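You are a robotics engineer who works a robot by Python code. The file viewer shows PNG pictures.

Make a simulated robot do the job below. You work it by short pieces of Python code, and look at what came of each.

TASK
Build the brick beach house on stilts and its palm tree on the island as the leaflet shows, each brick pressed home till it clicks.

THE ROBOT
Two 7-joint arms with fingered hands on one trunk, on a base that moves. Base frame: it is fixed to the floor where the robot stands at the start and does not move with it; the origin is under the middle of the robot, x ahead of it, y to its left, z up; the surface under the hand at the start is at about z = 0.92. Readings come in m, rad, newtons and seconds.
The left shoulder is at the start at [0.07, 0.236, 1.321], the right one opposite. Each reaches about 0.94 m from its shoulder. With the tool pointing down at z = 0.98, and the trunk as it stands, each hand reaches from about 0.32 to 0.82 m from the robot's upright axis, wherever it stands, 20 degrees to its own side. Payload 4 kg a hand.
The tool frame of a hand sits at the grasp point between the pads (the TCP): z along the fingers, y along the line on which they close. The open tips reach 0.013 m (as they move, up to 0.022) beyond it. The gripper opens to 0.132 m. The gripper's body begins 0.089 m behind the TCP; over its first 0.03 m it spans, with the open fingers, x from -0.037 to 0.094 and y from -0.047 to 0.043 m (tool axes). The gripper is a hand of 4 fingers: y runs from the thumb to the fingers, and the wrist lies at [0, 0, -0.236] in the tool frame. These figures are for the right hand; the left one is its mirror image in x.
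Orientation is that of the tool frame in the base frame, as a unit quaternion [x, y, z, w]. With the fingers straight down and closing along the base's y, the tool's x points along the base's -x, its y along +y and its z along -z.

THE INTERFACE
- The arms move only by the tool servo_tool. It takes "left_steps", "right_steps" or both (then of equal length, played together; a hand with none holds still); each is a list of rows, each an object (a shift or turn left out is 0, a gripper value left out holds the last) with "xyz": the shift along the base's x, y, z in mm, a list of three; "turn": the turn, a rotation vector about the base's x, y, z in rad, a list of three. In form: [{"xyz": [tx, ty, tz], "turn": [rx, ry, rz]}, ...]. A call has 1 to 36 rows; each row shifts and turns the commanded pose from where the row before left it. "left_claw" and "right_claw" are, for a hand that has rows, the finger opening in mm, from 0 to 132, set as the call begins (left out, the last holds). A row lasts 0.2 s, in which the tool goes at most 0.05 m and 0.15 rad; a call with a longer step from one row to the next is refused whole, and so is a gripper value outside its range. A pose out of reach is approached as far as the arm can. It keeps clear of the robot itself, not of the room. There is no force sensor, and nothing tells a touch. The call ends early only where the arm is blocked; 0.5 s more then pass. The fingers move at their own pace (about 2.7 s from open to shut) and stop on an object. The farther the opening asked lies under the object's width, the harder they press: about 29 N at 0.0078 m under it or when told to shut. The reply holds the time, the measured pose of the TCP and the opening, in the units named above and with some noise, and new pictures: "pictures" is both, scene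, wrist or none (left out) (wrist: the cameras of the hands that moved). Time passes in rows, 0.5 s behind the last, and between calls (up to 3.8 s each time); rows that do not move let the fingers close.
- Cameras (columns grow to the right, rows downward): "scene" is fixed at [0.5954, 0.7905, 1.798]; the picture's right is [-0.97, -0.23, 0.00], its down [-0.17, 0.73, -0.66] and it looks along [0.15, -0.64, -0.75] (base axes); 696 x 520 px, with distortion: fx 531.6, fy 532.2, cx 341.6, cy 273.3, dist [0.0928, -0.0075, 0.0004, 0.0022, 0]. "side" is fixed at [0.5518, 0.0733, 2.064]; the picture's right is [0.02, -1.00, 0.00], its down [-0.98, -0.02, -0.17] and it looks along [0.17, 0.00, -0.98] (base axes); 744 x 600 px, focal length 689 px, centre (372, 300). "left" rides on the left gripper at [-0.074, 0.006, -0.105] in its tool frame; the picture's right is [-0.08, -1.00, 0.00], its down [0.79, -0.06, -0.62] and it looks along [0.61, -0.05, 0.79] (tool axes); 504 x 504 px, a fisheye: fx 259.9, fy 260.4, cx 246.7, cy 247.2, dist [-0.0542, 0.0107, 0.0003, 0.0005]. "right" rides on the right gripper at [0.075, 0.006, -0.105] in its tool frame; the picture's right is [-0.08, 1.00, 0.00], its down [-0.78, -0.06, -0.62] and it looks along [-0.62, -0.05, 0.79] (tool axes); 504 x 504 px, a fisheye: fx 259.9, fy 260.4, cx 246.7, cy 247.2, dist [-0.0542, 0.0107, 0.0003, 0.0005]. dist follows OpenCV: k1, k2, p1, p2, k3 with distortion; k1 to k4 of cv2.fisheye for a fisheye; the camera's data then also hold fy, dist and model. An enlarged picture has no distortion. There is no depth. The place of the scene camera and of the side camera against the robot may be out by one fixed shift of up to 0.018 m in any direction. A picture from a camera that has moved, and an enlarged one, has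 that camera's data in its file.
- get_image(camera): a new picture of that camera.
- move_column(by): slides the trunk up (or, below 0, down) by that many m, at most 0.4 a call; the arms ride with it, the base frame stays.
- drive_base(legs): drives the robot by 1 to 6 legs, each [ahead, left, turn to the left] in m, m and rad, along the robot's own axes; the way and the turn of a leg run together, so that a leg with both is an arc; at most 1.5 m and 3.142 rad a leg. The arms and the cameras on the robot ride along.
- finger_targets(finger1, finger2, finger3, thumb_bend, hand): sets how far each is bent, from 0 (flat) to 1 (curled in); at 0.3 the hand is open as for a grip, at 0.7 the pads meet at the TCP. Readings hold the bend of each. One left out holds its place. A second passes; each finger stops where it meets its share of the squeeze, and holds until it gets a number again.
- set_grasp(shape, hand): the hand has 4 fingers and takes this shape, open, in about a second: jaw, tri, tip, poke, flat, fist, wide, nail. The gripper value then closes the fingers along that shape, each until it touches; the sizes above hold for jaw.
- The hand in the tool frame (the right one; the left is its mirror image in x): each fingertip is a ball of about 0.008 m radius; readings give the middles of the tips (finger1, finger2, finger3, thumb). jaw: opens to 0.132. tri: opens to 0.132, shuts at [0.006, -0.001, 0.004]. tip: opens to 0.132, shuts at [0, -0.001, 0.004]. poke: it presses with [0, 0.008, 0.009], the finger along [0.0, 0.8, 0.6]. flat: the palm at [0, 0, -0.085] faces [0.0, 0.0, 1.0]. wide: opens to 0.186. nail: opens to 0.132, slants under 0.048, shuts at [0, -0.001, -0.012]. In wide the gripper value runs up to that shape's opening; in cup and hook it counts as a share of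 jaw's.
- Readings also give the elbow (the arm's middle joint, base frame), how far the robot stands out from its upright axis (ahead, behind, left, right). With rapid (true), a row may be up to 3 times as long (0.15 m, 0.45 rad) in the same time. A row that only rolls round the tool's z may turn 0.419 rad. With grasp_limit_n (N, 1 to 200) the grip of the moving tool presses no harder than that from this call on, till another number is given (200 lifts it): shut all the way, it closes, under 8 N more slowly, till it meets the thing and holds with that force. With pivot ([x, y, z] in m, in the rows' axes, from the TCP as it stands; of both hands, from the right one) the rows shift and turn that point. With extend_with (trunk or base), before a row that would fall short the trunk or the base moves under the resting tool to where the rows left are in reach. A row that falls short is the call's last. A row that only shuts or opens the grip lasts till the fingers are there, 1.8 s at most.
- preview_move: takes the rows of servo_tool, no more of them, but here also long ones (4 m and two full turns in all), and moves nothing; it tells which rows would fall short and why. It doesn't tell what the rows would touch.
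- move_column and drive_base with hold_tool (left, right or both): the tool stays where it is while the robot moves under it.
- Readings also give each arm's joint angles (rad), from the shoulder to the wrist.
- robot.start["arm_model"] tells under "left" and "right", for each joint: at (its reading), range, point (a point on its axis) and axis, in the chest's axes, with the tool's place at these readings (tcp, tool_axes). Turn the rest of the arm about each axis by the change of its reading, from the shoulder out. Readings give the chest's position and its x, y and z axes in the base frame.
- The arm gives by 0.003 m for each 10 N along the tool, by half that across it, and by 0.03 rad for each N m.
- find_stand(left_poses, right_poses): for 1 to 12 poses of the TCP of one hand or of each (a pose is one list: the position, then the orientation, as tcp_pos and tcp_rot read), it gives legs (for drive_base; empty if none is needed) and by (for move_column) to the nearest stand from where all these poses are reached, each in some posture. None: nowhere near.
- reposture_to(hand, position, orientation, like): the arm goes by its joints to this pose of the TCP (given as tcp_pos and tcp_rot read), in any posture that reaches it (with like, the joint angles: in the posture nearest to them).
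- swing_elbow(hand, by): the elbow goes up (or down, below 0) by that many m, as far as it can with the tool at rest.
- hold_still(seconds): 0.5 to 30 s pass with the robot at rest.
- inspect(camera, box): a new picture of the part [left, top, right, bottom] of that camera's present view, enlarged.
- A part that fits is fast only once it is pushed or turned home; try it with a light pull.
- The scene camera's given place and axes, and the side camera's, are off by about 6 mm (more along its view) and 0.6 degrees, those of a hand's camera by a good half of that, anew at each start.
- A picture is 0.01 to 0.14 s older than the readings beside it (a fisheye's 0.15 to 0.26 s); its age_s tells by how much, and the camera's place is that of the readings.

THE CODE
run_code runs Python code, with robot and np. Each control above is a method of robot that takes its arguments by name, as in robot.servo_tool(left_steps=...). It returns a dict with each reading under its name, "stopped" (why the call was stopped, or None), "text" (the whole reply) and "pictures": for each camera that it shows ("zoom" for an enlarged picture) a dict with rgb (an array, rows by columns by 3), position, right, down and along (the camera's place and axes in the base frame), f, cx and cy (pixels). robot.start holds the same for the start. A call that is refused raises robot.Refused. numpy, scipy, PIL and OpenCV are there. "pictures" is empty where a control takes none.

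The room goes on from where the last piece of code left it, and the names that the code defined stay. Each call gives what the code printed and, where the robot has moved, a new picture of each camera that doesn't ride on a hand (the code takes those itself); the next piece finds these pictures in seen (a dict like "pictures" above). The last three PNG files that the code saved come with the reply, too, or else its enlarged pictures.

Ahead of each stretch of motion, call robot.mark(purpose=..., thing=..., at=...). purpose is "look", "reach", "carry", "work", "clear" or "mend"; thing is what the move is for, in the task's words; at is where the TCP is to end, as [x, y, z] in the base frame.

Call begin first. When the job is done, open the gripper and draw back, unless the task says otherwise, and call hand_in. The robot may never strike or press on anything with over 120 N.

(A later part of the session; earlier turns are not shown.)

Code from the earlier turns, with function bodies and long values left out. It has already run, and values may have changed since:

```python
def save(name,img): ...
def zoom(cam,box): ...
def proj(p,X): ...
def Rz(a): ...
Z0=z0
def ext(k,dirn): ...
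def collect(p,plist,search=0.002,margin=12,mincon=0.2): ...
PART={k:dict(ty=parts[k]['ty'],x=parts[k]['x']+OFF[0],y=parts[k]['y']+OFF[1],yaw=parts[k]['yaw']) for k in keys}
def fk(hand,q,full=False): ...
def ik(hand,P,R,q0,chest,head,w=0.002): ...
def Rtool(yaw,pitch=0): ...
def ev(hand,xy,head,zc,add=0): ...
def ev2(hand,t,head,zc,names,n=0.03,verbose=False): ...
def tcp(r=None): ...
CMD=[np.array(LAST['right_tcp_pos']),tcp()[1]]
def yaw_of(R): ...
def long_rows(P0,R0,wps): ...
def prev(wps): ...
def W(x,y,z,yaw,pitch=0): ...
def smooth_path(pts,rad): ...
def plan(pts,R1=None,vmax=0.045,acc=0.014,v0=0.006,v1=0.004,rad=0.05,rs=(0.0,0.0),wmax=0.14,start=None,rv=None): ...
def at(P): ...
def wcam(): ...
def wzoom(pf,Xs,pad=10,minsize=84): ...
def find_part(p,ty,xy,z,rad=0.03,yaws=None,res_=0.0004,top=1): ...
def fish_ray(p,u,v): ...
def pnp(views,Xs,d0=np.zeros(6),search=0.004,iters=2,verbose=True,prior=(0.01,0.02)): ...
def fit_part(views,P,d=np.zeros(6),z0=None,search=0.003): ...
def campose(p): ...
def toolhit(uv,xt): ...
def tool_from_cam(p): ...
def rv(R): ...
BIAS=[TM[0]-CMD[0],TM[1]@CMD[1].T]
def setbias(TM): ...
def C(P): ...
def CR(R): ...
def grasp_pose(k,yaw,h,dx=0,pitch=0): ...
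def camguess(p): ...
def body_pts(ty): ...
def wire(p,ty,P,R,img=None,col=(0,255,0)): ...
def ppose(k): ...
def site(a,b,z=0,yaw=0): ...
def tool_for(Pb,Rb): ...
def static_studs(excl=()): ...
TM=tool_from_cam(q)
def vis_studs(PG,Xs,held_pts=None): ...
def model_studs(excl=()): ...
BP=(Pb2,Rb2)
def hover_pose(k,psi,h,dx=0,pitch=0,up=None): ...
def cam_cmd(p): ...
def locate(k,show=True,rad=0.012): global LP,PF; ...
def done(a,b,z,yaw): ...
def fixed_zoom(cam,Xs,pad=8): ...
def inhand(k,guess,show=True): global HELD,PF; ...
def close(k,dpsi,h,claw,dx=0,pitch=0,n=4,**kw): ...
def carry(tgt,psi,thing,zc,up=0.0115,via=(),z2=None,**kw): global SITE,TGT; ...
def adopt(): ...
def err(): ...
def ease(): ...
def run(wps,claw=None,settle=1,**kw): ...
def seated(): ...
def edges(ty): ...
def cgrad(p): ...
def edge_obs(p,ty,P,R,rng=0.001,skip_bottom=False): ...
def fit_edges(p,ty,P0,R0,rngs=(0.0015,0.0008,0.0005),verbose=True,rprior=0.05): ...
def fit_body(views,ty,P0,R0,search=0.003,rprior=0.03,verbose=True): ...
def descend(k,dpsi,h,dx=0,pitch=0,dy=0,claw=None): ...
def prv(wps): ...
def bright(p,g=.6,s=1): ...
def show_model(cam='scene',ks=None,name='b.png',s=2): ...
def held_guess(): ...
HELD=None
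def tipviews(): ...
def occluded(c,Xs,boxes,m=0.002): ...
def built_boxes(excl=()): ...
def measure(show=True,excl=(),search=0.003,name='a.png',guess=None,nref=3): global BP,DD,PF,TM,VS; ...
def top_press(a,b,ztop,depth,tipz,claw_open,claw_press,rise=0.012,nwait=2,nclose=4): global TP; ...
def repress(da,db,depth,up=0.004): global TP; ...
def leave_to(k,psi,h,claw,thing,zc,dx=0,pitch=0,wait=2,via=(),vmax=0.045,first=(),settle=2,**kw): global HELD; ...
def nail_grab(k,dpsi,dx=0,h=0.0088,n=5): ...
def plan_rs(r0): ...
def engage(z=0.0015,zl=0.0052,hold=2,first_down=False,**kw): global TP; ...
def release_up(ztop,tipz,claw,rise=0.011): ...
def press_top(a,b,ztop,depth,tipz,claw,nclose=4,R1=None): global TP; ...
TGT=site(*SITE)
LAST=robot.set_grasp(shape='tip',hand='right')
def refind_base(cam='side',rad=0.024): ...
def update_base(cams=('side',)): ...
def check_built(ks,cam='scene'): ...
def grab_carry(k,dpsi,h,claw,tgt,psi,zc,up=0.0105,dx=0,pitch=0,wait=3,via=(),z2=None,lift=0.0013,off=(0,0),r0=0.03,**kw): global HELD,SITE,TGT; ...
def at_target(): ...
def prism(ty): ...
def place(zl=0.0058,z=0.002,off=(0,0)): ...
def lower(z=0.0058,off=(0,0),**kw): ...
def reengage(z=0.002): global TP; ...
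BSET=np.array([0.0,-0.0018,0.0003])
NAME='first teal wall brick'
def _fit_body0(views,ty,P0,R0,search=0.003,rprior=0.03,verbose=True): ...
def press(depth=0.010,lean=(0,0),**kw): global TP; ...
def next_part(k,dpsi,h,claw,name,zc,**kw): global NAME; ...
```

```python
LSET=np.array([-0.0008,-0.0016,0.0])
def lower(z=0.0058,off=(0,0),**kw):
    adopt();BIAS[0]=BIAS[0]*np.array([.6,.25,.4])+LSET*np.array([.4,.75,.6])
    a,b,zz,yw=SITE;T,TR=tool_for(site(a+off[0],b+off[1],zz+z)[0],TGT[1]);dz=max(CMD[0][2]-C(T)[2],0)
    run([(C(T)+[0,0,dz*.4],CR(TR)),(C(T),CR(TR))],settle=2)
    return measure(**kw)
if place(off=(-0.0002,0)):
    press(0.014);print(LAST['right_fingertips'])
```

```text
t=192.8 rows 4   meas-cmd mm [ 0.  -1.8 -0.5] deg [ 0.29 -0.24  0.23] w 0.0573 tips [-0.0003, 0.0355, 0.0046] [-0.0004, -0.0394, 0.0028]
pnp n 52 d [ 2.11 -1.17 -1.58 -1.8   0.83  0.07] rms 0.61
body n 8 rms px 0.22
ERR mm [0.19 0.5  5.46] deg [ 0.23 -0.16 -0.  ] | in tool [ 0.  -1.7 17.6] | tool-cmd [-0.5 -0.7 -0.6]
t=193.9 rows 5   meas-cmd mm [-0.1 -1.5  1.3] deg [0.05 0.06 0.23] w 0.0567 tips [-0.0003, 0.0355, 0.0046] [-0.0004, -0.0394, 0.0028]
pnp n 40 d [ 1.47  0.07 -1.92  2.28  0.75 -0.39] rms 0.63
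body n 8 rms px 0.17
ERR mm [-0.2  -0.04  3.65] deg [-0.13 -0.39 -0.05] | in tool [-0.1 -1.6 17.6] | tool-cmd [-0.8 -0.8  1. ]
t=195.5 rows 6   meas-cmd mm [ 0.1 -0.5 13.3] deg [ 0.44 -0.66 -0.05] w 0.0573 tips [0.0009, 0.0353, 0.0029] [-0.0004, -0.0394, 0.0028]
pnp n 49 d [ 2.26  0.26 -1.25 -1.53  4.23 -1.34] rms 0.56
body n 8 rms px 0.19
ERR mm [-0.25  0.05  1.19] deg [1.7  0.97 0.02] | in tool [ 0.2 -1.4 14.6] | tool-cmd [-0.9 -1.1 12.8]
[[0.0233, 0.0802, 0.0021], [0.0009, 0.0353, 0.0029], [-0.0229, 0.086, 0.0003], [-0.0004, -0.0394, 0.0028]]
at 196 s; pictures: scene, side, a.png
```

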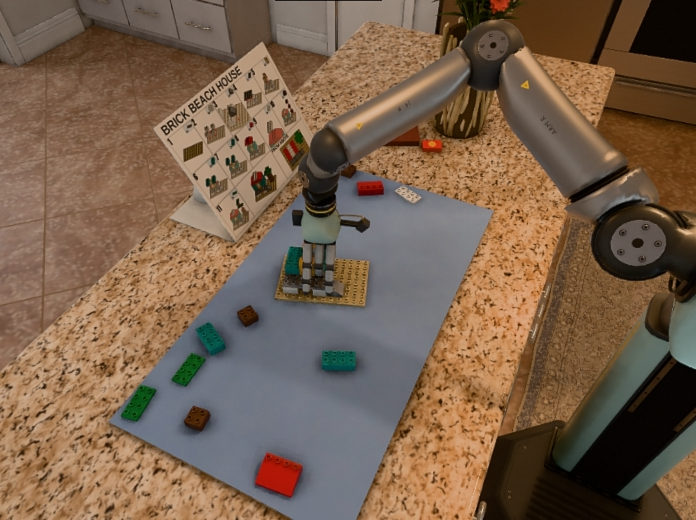

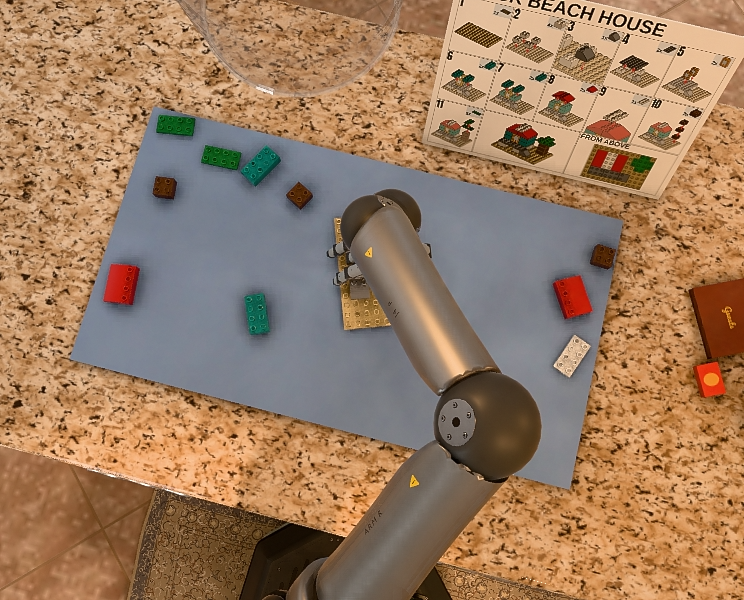

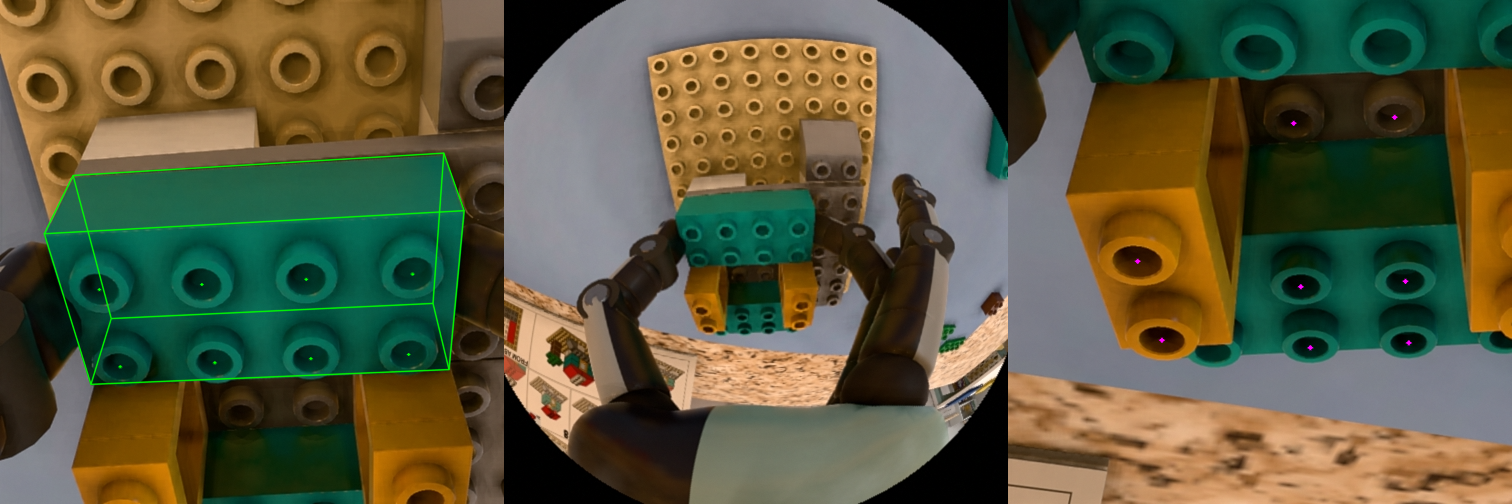

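```python
def regrip(open_,claw,ztool,shift=(0,0)):
    R0=CMD[1];BIAS[0]=np.r_[(TM[0]-CMD[0])[:2],0.0];zn=TGT[0][2]+(TM[1].T@(BP[0]-TM[0]))[2]+0.001
    P0=np.r_[CMD[0][:2],zn];P1=np.r_[CMD[0][:2],TGT[0][2]+ztool]+Rz(PART['base']['yaw'])@np.r_[shift,0]
    robot.mark(purpose='mend',thing=NAME,at=at(P1))
    run([((CMD[0]+P0)/2,R0),(P0,R0)],settle=0)
    run([(P0+[0,0,0.0003],R0),(P0+[0,0,0.001],R0),((P0+P1)/2,R0),(P1,R0)],claw=open_,settle=0)
    run([(P1+[0,0,0.0002],R0)]*3,claw=claw,settle=0)
regrip(68,52,0.0225)
measure(guess=(TGT[0]+[0,0,0.001],TGT[1]))
adopt();BIAS[0][2]=0.0
TP=(np.r_[CMD[0][:2],TGT[0][2]+HELD['P'][2]],CMD[1])
robot.mark(purpose='work',thing=NAME,at=at(TP[0]))
run([(TP[0]+[0,0,z],TP[1]) for z in [-0.002,-0.006,-0.010,-0.0135,-0.015]])
measure();print(LAST['right_fingertips'])
```

```text
t=196.2 rows 2   meas-cmd mm [ 0.4 -0.9  2.1] deg [0.39 0.14 0.06] w 0.0577 tips [0.0, 0.0352, 0.0035] [-0.0004, -0.0394, 0.0028]
t=198.3 rows 4   meas-cmd mm [ 0.1 -1.1 -0.5] deg [-0.06  0.    0.07] w 0.076 tips [-0.0004, 0.0428, 0.005] [0.0, -0.044, 0.0023]
t=200.1 rows 3   meas-cmd mm [ 0.2 -0.8 -0.9] deg [ 0.06  0.01 -0.05] w 0.0567 tips [-0.0001, 0.0368, 0.0045] [-0.0002, -0.039, 0.0035]
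pnp n 37 d [ 2.67 -0.75 -1.56  2.35  2.93 -0.97] rms 0.57
body n 8 rms px 0.17
ERR mm [-0.19  0.08  1.09] deg [ 1.61  0.81 -0.02] | in tool [-0.  -1.  20.6] | tool-cmd [-0.7 -1.4 -1.3]
t=201.5 rows 6   meas-cmd mm [-0.4 -0.3 11.8] deg [ 0.21 -0.56  0.07] w 0.0573 tips [-0.0003, 0.0362, 0.0039] [-0.0002, -0.039, 0.0035]
pnp n 42 d [ 2.9  -0.1  -1.24 -1.22  4.89 -0.2 ] rms 0.6
body n 8 rms px 0.15
ERR mm [-0.21 -0.01  0.15] deg [ 0.12  0.29 -0.04] | in tool [-0.  -1.3 17.5] | tool-cmd [-1.  -1.1 12.1]
[[0.0236, 0.0858, 0.0007], [-0.0003, 0.0362, 0.0039], [-0.0225, 0.086, 0.0006], [-0.0002, -0.039, 0.0035]]
at 202 s; pictures: scene, side, a.png
```

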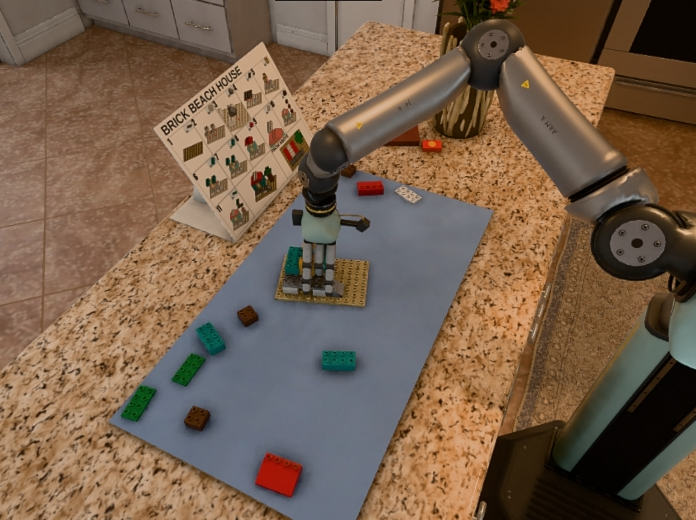

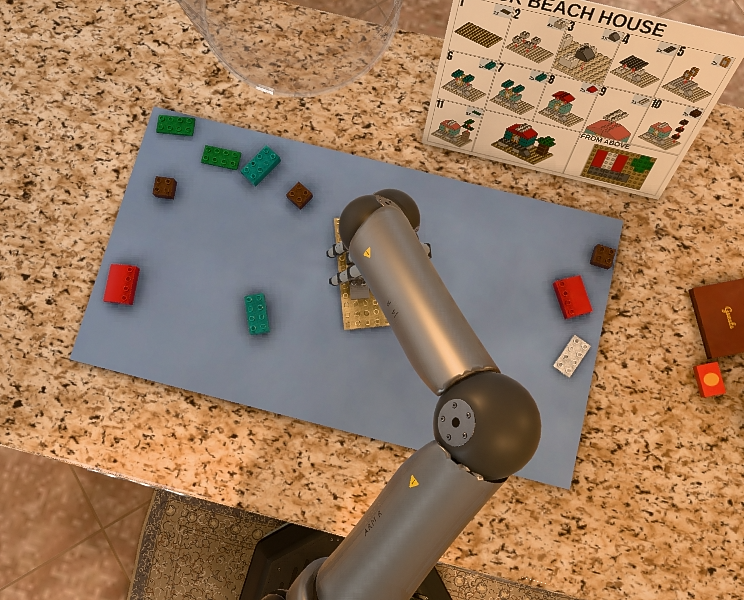

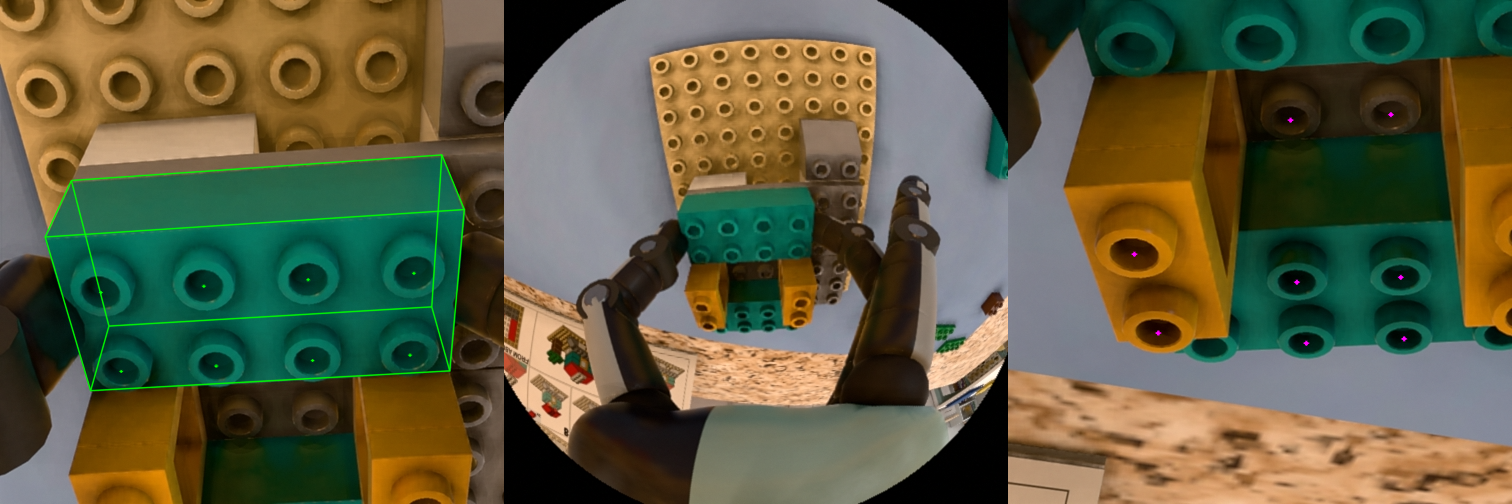

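```python
def ease():
    zn=TGT[0][2]+(TM[1].T@(BP[0]-TM[0]))[2]+0.0003
    P=np.r_[CMD[0][:2],zn]
    robot.mark(purpose='clear',thing=NAME,at=at(P))
    run([((CMD[0]+P)/2,CMD[1]),(P,CMD[1])],settle=0)
def descend(k,dpsi,h,dx=0,pitch=0,dy=0,claw=None,ztrust=0.5):
    BIAS[0][2]=0.5*BIAS[0][2]
    G,GR=grasp_pose(k,PART[k]['yaw']+dpsi,h,dx,pitch);G=G+GR[:,1]*dy
    run(plan([C(G)+[0,0,0.018],C(G)],CR(GR),rs=(0,0.01),rad=0.01,vmax=0.012,v1=0.002),claw=claw,settle=1)
    b0=BIAS[0].copy();ok=locate(k)
    BIAS[0][2]=b0[2]+ztrust*(BIAS[0][2]-b0[2])
    return ok
if next_part('T3',-np.pi/2,0.017,76,'third teal wall brick',0.112,rad=0.025,z2=Z0+0.085,r0=0.055) and descend('T3',-np.pi/2,0.017):
    qs=check_built(['T4','T2','Y1','Y2'])
    grab_carry('T3',-np.pi/2,0.017,52,(0.064,-0.016,0.0448),6,0.09,z2=0.12,rad=0.02,off=(0.004,0),via=[np.r_[0.79,0.17,Z0+0.12]])
    measure(search=0.004)
```

```text
t=202.2 rows 2   meas-cmd mm [-0.4 -0.7  2.3] deg [0.06 0.01 0.07] w 0.0572 tips [-0.0003, 0.0362, 0.0039] [-0.0002, -0.039, 0.0035]
t=207.5 rows 20   meas-cmd mm [-1.4 -0.3 -1. ] deg [ 0.16  0.02 -0.1 ] w 0.0766 tips [-0.0001, 0.0463, 0.005] [0.0002, -0.0484, 0.0038]
body n 8 rms px 0.08
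T3 score 0.3 seen-map mm [-0.7 -1.8  1.5] yaw -0.04
base n 117 moved mm [-0.04  0.28] deg -0.02 rms 0.17
t=208.7 rows 4   meas-cmd mm [-1.6  0.4 -0. ] deg [ 0.21  0.06 -0.01] w 0.0766 tips [-0.0001, 0.0463, 0.005] [0.0002, -0.0484, 0.0038]
body n 8 rms px 0.16
T3 score 0.3 seen-map mm [ 0.5 -1.   0.7] yaw 0.15
T4 n 8 dz min/max 0.04 0.11 mean [-0.01  0.04  0.07]
T2 n 2 dz min/max 0.08 0.12 mean [-0.18  0.02  0.1 ]
Y1 n 2 dz min/max 0.05 0.05 mean [-0.07  0.02  0.05]
Y2 n 2 dz min/max 0.02 0.06 mean [-0.1  -0.01  0.04]
site (0.064, -0.016, 0.0448, 90) tool yaw 6.6
t=213.3 rows 21   meas-cmd mm [ 1.3 -0.2 -0.9] deg [-0.03  0.1  -0.1 ] w 0.058 tips [0.0002, 0.0363, 0.0049] [0.0003, -0.0384, 0.0037]
pnp n 69 d [ 0.81 -2.24 -2.25 -0.45 -0.13  0.21] rms 0.93
body n 8 rms px 0.1
ERR mm [ 3.93 -0.1   8.48] deg [-0.04 -0.4   0.05] | in tool [-0.5 -1.4 21.9] | tool-cmd [-0.2 -1.5 -0.3]
at 213 s; pictures: scene, side, a.png
```

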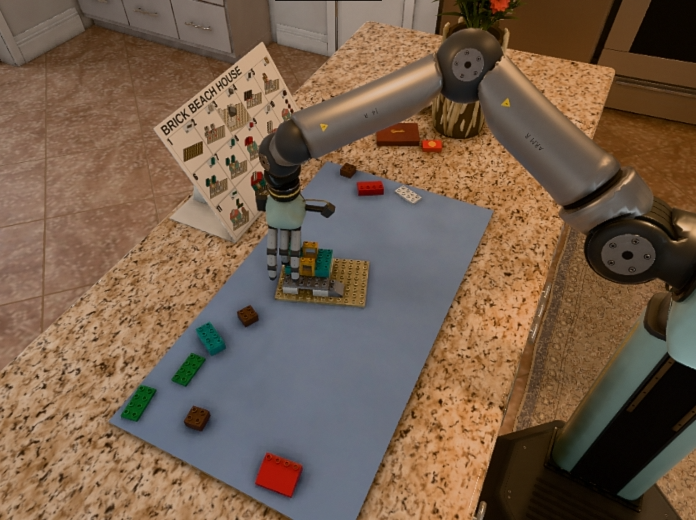

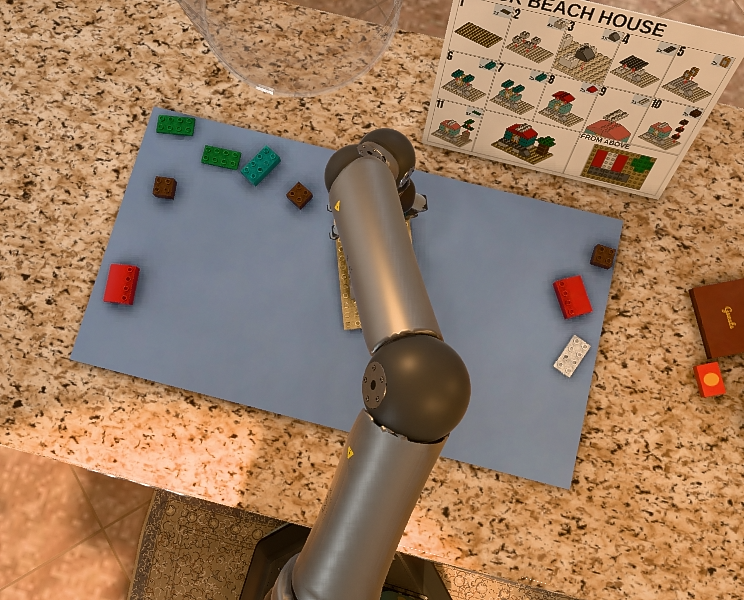

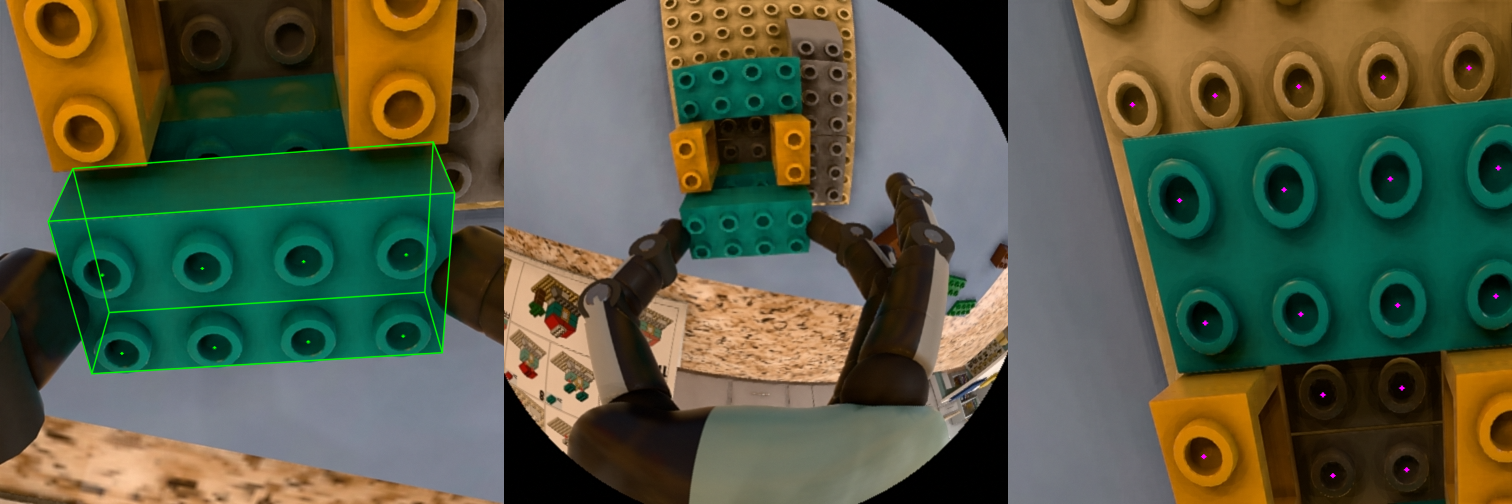

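```python
LSET=np.array([-0.0005,-0.0015,0.0])
if place(off=(0.0002,0)):
    press(0.015);print(LAST['right_fingertips'])
```

```text
t=214.3 rows 4   meas-cmd mm [ 1.1 -0.1 -0.9] deg [-0.18  0.26 -0.05] w 0.058 tips [0.0002, 0.0363, 0.0049] [0.0003, -0.0384, 0.0037]
pnp n 68 d [ 1.32 -0.47 -2.67 -1.32  0.55 -0.89] rms 0.77
body n 8 rms px 0.12
ERR mm [ 0.88 -0.29  5.06] deg [-0.14  0.15  0.02] | in tool [-0.5 -1.4 21.9] | tool-cmd [ 0.4 -1.7 -0.8]
t=215.3 rows 5   meas-cmd mm [ 0.7 -0.8  1.6] deg [ 0.27 -0.02  0.09] w 0.058 tips [0.0002, 0.0363, 0.0049] [0.0003, -0.0384, 0.0037]
pnp n 67 d [ 1.84 -0.04 -0.47  0.26  0.3   1.26] rms 0.72
body n 8 rms px 0.13
ERR mm [-0.24  1.27  4.31] deg [ 0.18 -0.26  0.04] | in tool [-0.5 -1.2 21.6] | tool-cmd [ 0.  -0.7  1.2]
at 215 s; pictures: scene, side, a.png
```

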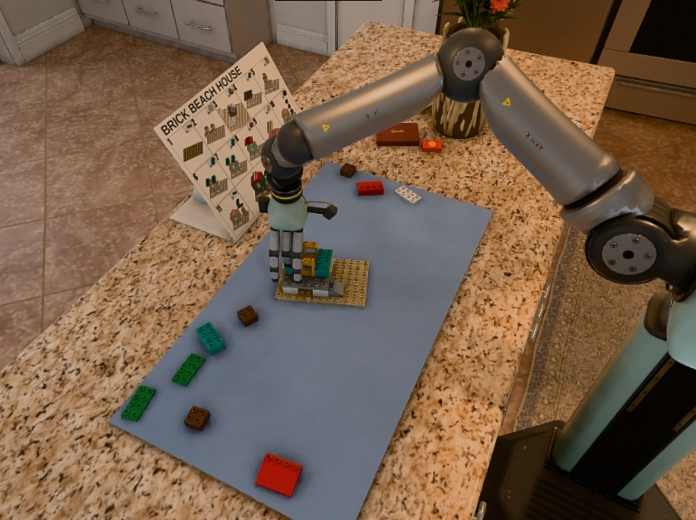

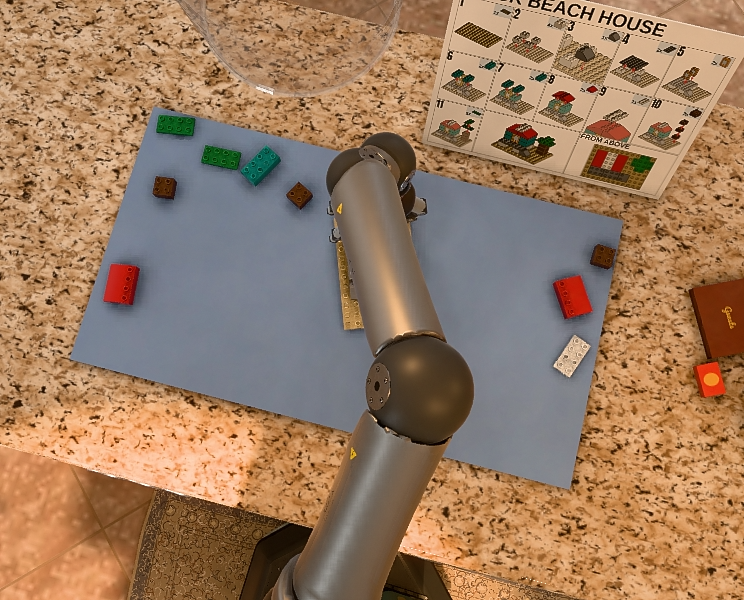

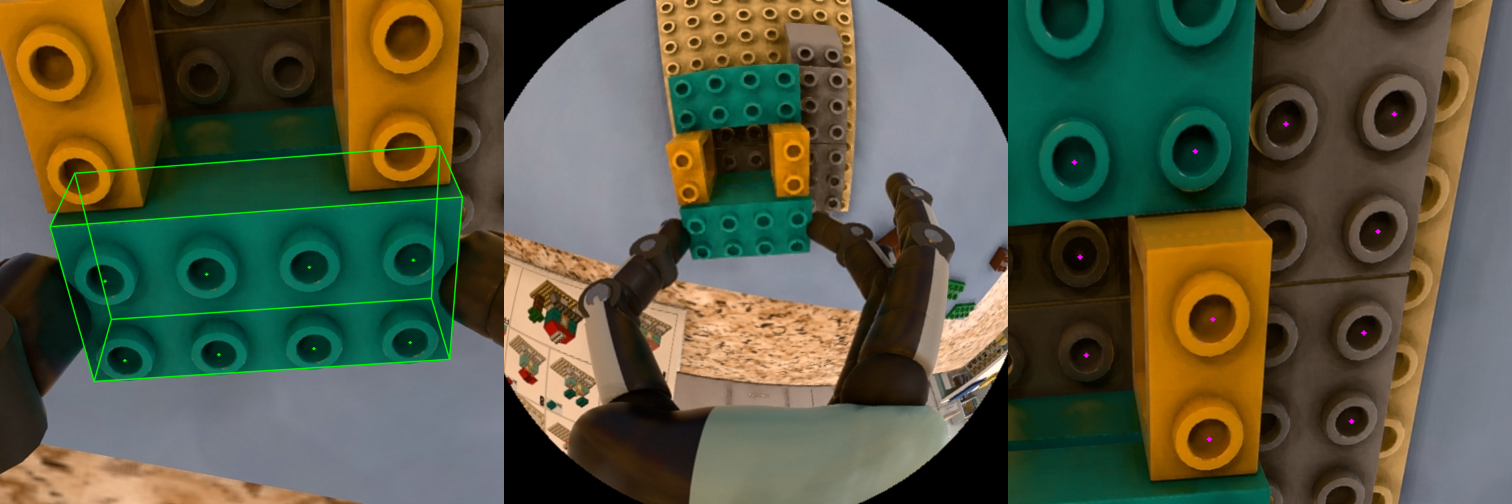

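```python
def slide_in(gain=1.15):
    e,a=err();d=-Rz(PART['base']['yaw'])@np.r_[e[:2],0]*1e-3*gain;P0=CMD[0].copy()
    robot.mark(purpose='mend',thing=NAME,at=at(P0+d))
    run([(P0+d*.3+[0,0,0.002],CMD[1]),(P0+d*.7+[0,0,0.0018],CMD[1]),(P0+d+[0,0,0.001],CMD[1]),(P0+d,CMD[1])])
    measure();e,a=err();return e[2]<3.9 and np.hypot(e[0],e[1])<0.6
if slide_in():
    press(0.015);print(LAST['right_fingertips'])
```

```text
t=216.7 rows 5   meas-cmd mm [ 0.2  1.5 -0. ] deg [ 0.15 -0.03 -0.03] w 0.0578 tips [0.0002, 0.0363, 0.0049] [0.0003, -0.0384, 0.0037]
pnp n 68 d [ 2.38  0.62 -1.11 -3.31 -1.11 -1.16] rms 0.75
body n 8 rms px 0.16
ERR mm [ 0.02 -0.01  3.76] deg [ 0.06 -1.19  0.04] | in tool [-0.9 -1.2 21.7] | tool-cmd [-0.4 -0.5  0.8]
t=218.1 rows 7   meas-cmd mm [-0.1 -0.5 14.3] deg [ 0.09 -0.76  0.13] w 0.0581 tips [0.0004, 0.0375, 0.0052] [-0.0001, -0.0378, 0.0033]
pnp n 64 d [ 1.92 -0.29 -1.74 -0.82  1.78  0.81] rms 0.84
body n 8 rms px 0.13
ERR mm [-0.03 -0.05  0.04] deg [-0.01 -0.27  0.01] | in tool [-0.6 -0.4 19.8] | tool-cmd [-0.4 -1.3 13.6]
[[0.023, 0.0791, 0.003], [0.0004, 0.0375, 0.0052], [-0.0237, 0.078, 0.0038], [-0.0001, -0.0378, 0.0033]]
at 218 s; pictures: scene, side, a.png
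```

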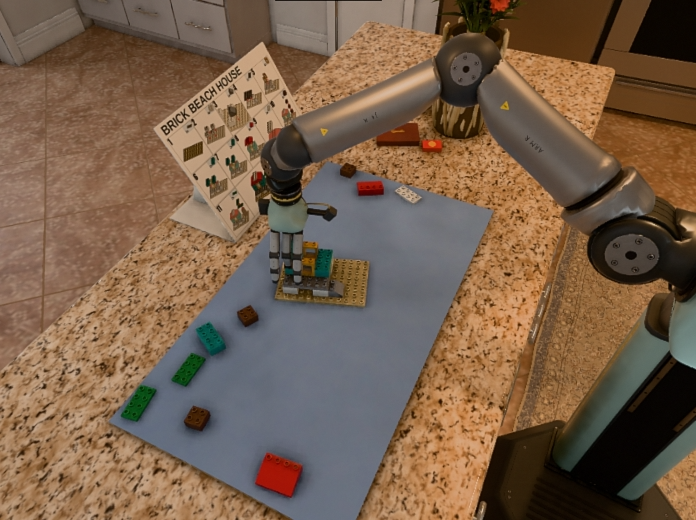

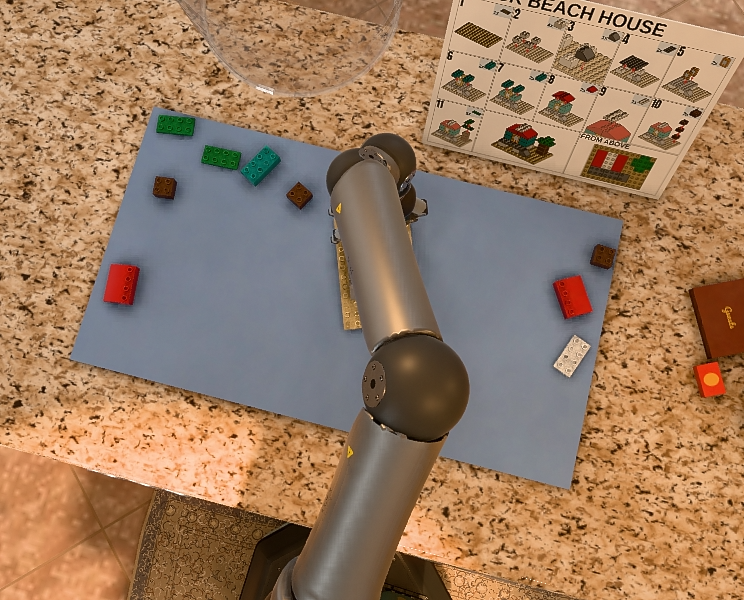

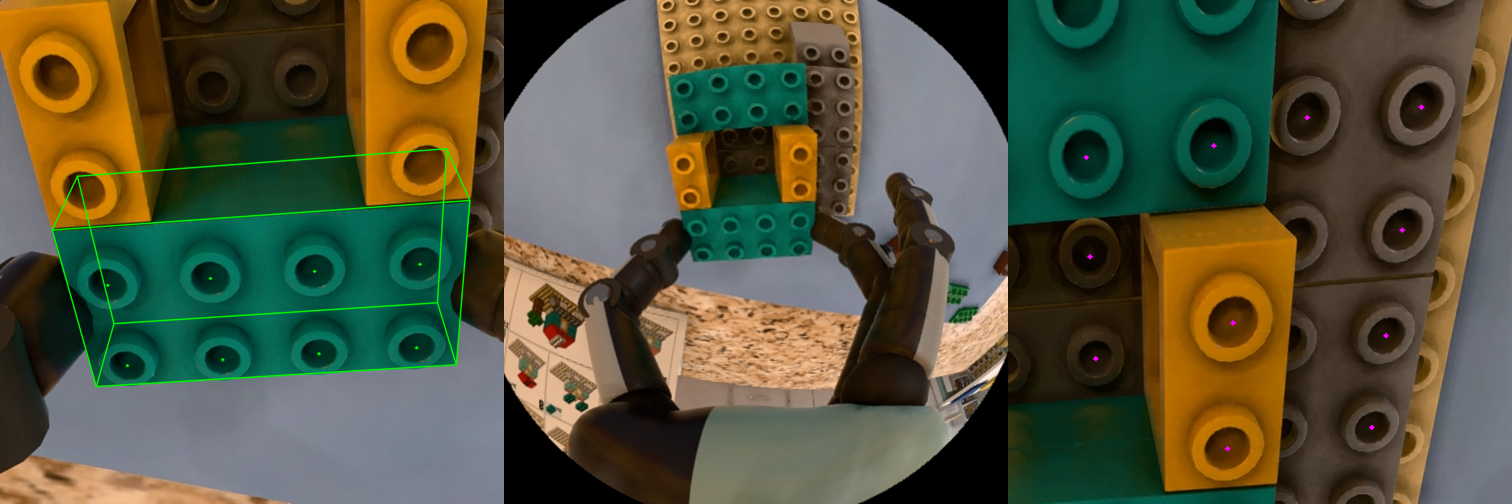

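```python
def place(zl=0.0058,z=0.0022,off=(0,0)):
    lower(zl,off=off);e,a=err()
    if e[2]<3.95 and np.hypot(e[0],e[1])<0.45: return True
    engage(z=z,hold=2 if np.hypot(e[0],e[1])>0.3 else 0);e,a=err()
    if e[2]<3.95 and np.hypot(e[0],e[1])<0.6: return True
    return np.hypot(e[0],e[1])<2.0 and e[2]<4.8 and slide_in()
if next_part('T1',np.pi/2,0.017,76,'fourth teal wall brick',0.112,rad=0.025,z2=Z0+0.08,r0=0.035) and descend('T1',np.pi/2,0.017):
    print(LAST['right_joint angles'])
    qs=check_built(['T3','T2','Y1','Y2'])
    grab_carry('T1',np.pi/2,0.017,52,(0.0,-0.016,0.0448),6,0.085,z2=0.12,rad=0.02,off=(-0.004,0),via=[np.r_[0.87,0.17,Z0+0.12]])
    measure(search=0.004)
```

```text
t=218.9 rows 2   meas-cmd mm [-0.9 -0.2  1.7] deg [ 0.28 -0.06  0.12] w 0.0582 tips [0.0004, 0.0375, 0.0052] [-0.0001, -0.0378, 0.0033]
t=223.2 rows 15   meas-cmd mm [-0.1  0.5 -0.4] deg [ 0.16  0.2  -0.02] w 0.0775 tips [0.0, 0.0466, 0.0053] [0.0003, -0.0469, 0.0031]
body n 8 rms px 0.09
T1 score 0.3 seen-map mm [-1.4 -0.6  1. ] yaw -0.01
base n 161 moved mm [-0.19  0.13] deg 0.01 rms 0.16
t=224.2 rows 4   meas-cmd mm [-1.2 -0.2 -0.2] deg [0.05 0.21 0.15] w 0.0775 tips [0.0, 0.0466, 0.0053] [0.0003, -0.0469, 0.0031]
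body n 8 rms px 0.08
T1 score 0.3 seen-map mm [ 1.5  1.4 -1.8] yaw -0.07
[-1.031, 2.084, -0.347, 0.651, -0.328, 1.15, 0.639]
T3 n 2 dz min/max 0.04 0.06 mean [-0.03 -0.    0.05]
T2 n 8 dz min/max 0.04 0.17 mean [-0.1   0.    0.09]
Y1 not seen in both
Y2 n 2 dz min/max 0.0 0.02 mean [-0.07 -0.01  0.01]
site (0.0, -0.016, 0.0448, 270) tool yaw 6.9
t=228.8 rows 18   meas-cmd mm [-0.9  1.9 -0.4] deg [ 0.3  -0.15  0.03] w 0.0581 tips [0.0, 0.0364, 0.0047] [0.0, -0.0389, 0.0041]
pnp n 68 d [ 2.61 -0.12 -2.15  0.03  3.65 -0.42] rms 0.4
body n 8 rms px 0.08
ERR mm [-4.59  2.14 10.23] deg [ 0.06 -0.47  0.29] | in tool [-0.6 -1.3 19.9] | tool-cmd [-1.1  0.5 -0.5]
at 229 s; pictures: scene, side, a.png
```

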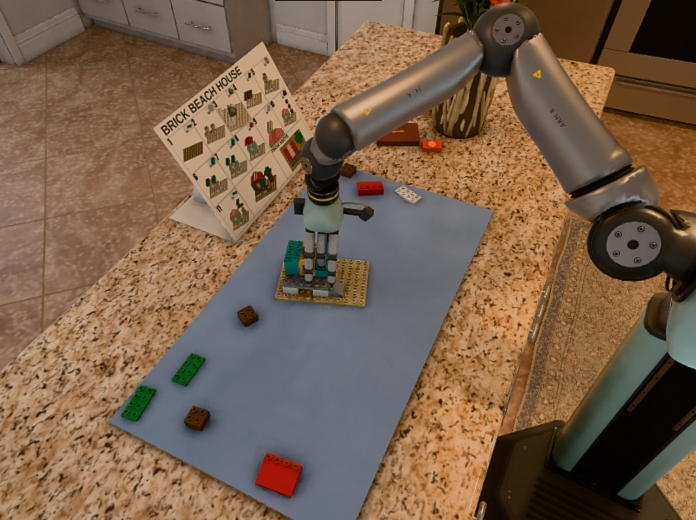

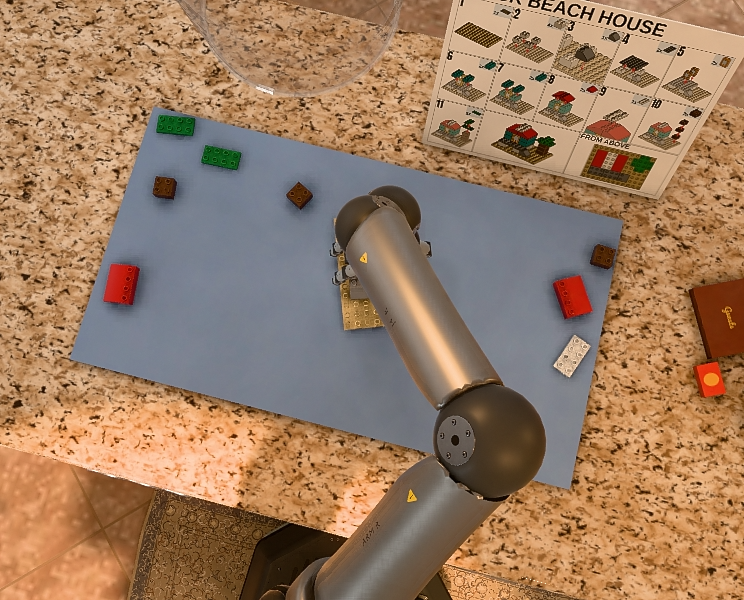

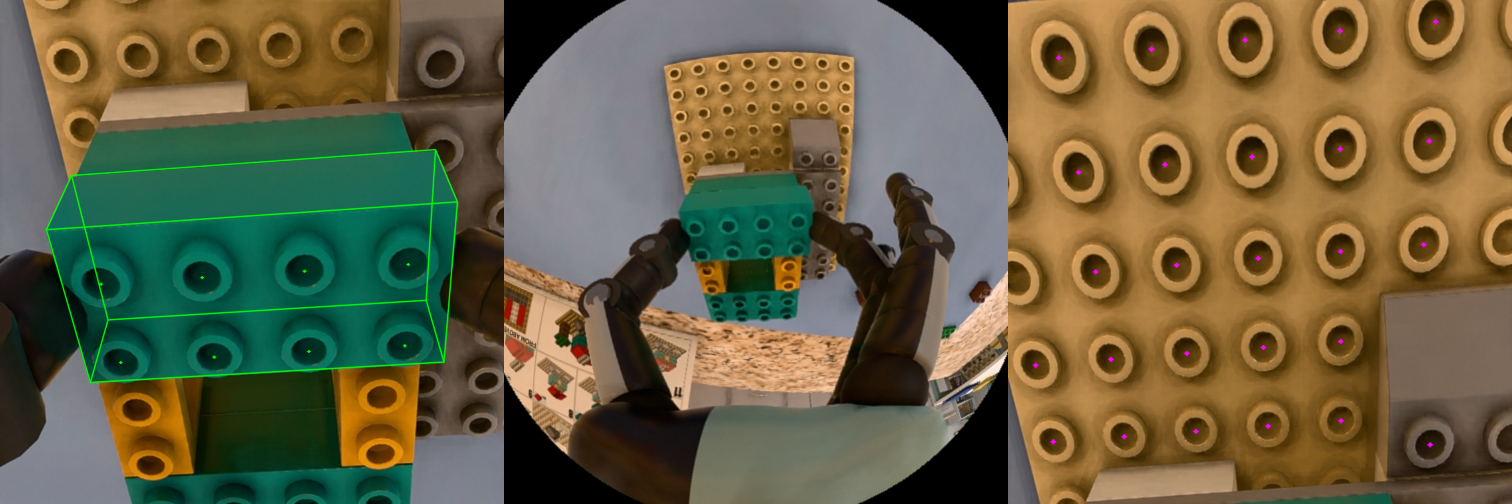

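```python
import inspect as _i
LSET=np.array([-0.0007,-0.0009,0])
ok=place(off=(-0.0002,0));print(ok)
if ok: press(0.015)
```

```text
t=229.7 rows 4   meas-cmd mm [ 0.  -0.5  0.9] deg [ 0.26 -0.05 -0.14] w 0.058 tips [0.0, 0.0364, 0.0047] [0.0, -0.0389, 0.0041]
pnp n 57 d [ 1.28 -0.55 -1.56 -1.    3.74 -0.17] rms 0.41
body n 8 rms px 0.1
ERR mm [0.2  0.57 5.67] deg [ 0.09  0.23 -0.1 ] | in tool [-0.5 -1.3 19.9] | tool-cmd [-0.5  0.  -0.4]
t=230.8 rows 5   meas-cmd mm [-0.5 -0.7  1.2] deg [ 0.44  0.2  -0.12] w 0.0578 tips [0.0, 0.0364, 0.0047] [0.0002, -0.0389, 0.0024]
pnp n 63 d [ 1.3   0.27 -2.21 -0.27  2.55 -2.52] rms 0.45
body n 8 rms px 0.16
ERR mm [-0.08 -0.03  3.58] deg [ 0.09 -0.22 -0.04] | in tool [-0.7 -1.2 19.6] | tool-cmd [-0.7 -0.1  0.8]
True
t=232.4 rows 7   meas-cmd mm [-0.2  0.6 12.2] deg [ 0.14 -0.72 -0.27] w 0.0582 tips [0.0003, 0.0363, 0.0038] [-0.0005, -0.0377, 0.0023]
pnp n 50 d [ 2.78  0.49 -0.52 -1.2   2.04 -0.4 ] rms 0.43
body n 8 rms px 0.1
ERR mm [ 0.   -0.   -0.01] deg [ 0.05 -0.07 -0.06] | in tool [-0.5 -1.  16.7] | tool-cmd [-0.8 -0.2 12.6]
at 232 s; pictures: scene, side, a.png
```

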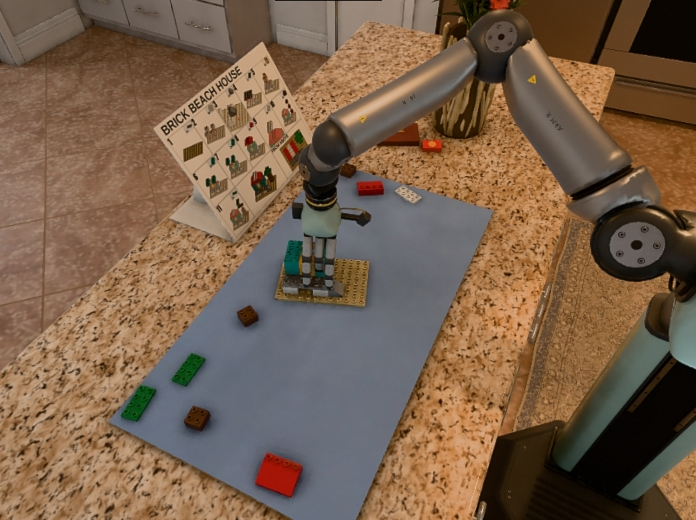

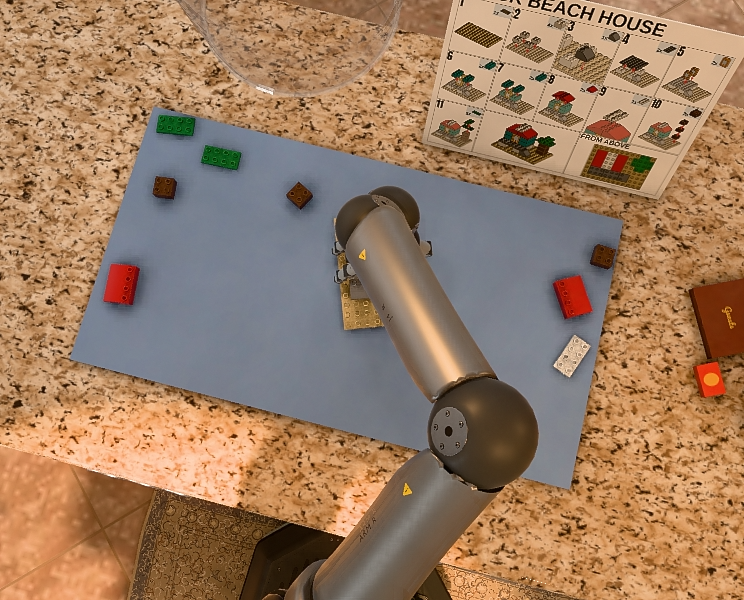

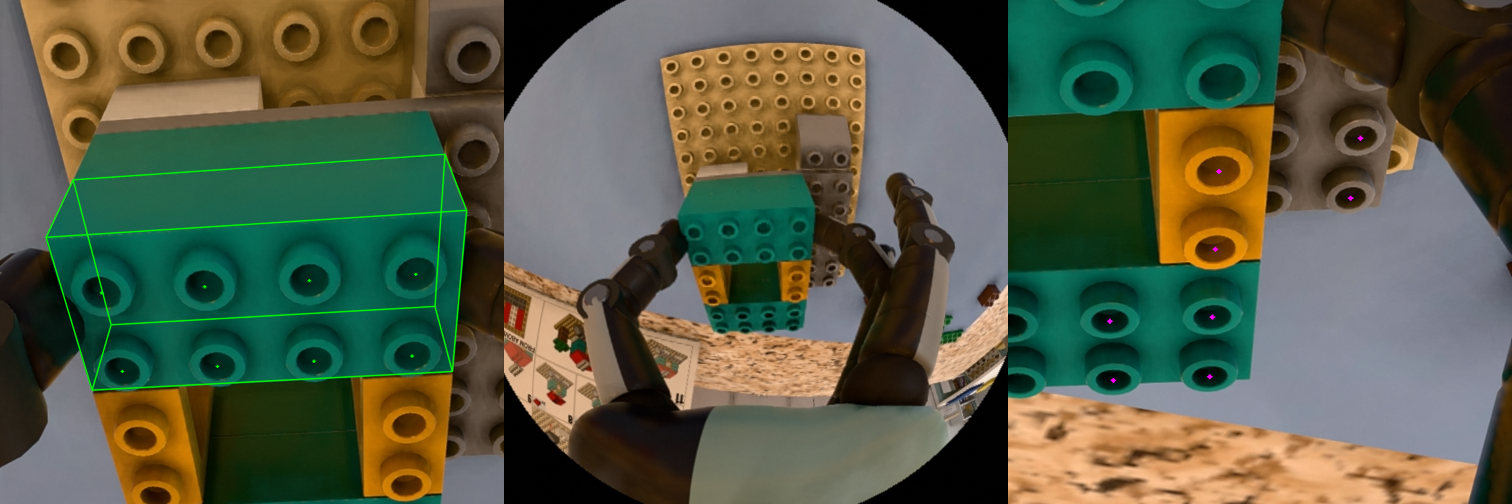

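```python
a=zoom('side',[535,70,690,200]);b=zoom('side',[425,95,580,200])
save('a.png',a['rgb']);save('b.png',b['rgb'])
ims=[]
for k in ['R1','R2']:
    P,R=ppose(k);pts=edges('s34').reshape(-1,3)@R.T+P
    for c in ['side','scene']:
        p=fixed_zoom(c,pts);B_=bright(p,.7,1);im=wire(B_,'s34',P,R);u=proj(p,P+[0,0,.01]).astype(int)
        x0=np.clip(u[0]-220,0,im.shape[1]-440);y0=np.clip(u[1]-220,0,im.shape[0]-440)
        ims.append(im[y0:y0+440,x0:x0+440])
save('c.png',np.hstack(ims))
```

```text
at 232 s; pictures: a.png, b.png, c.png
```

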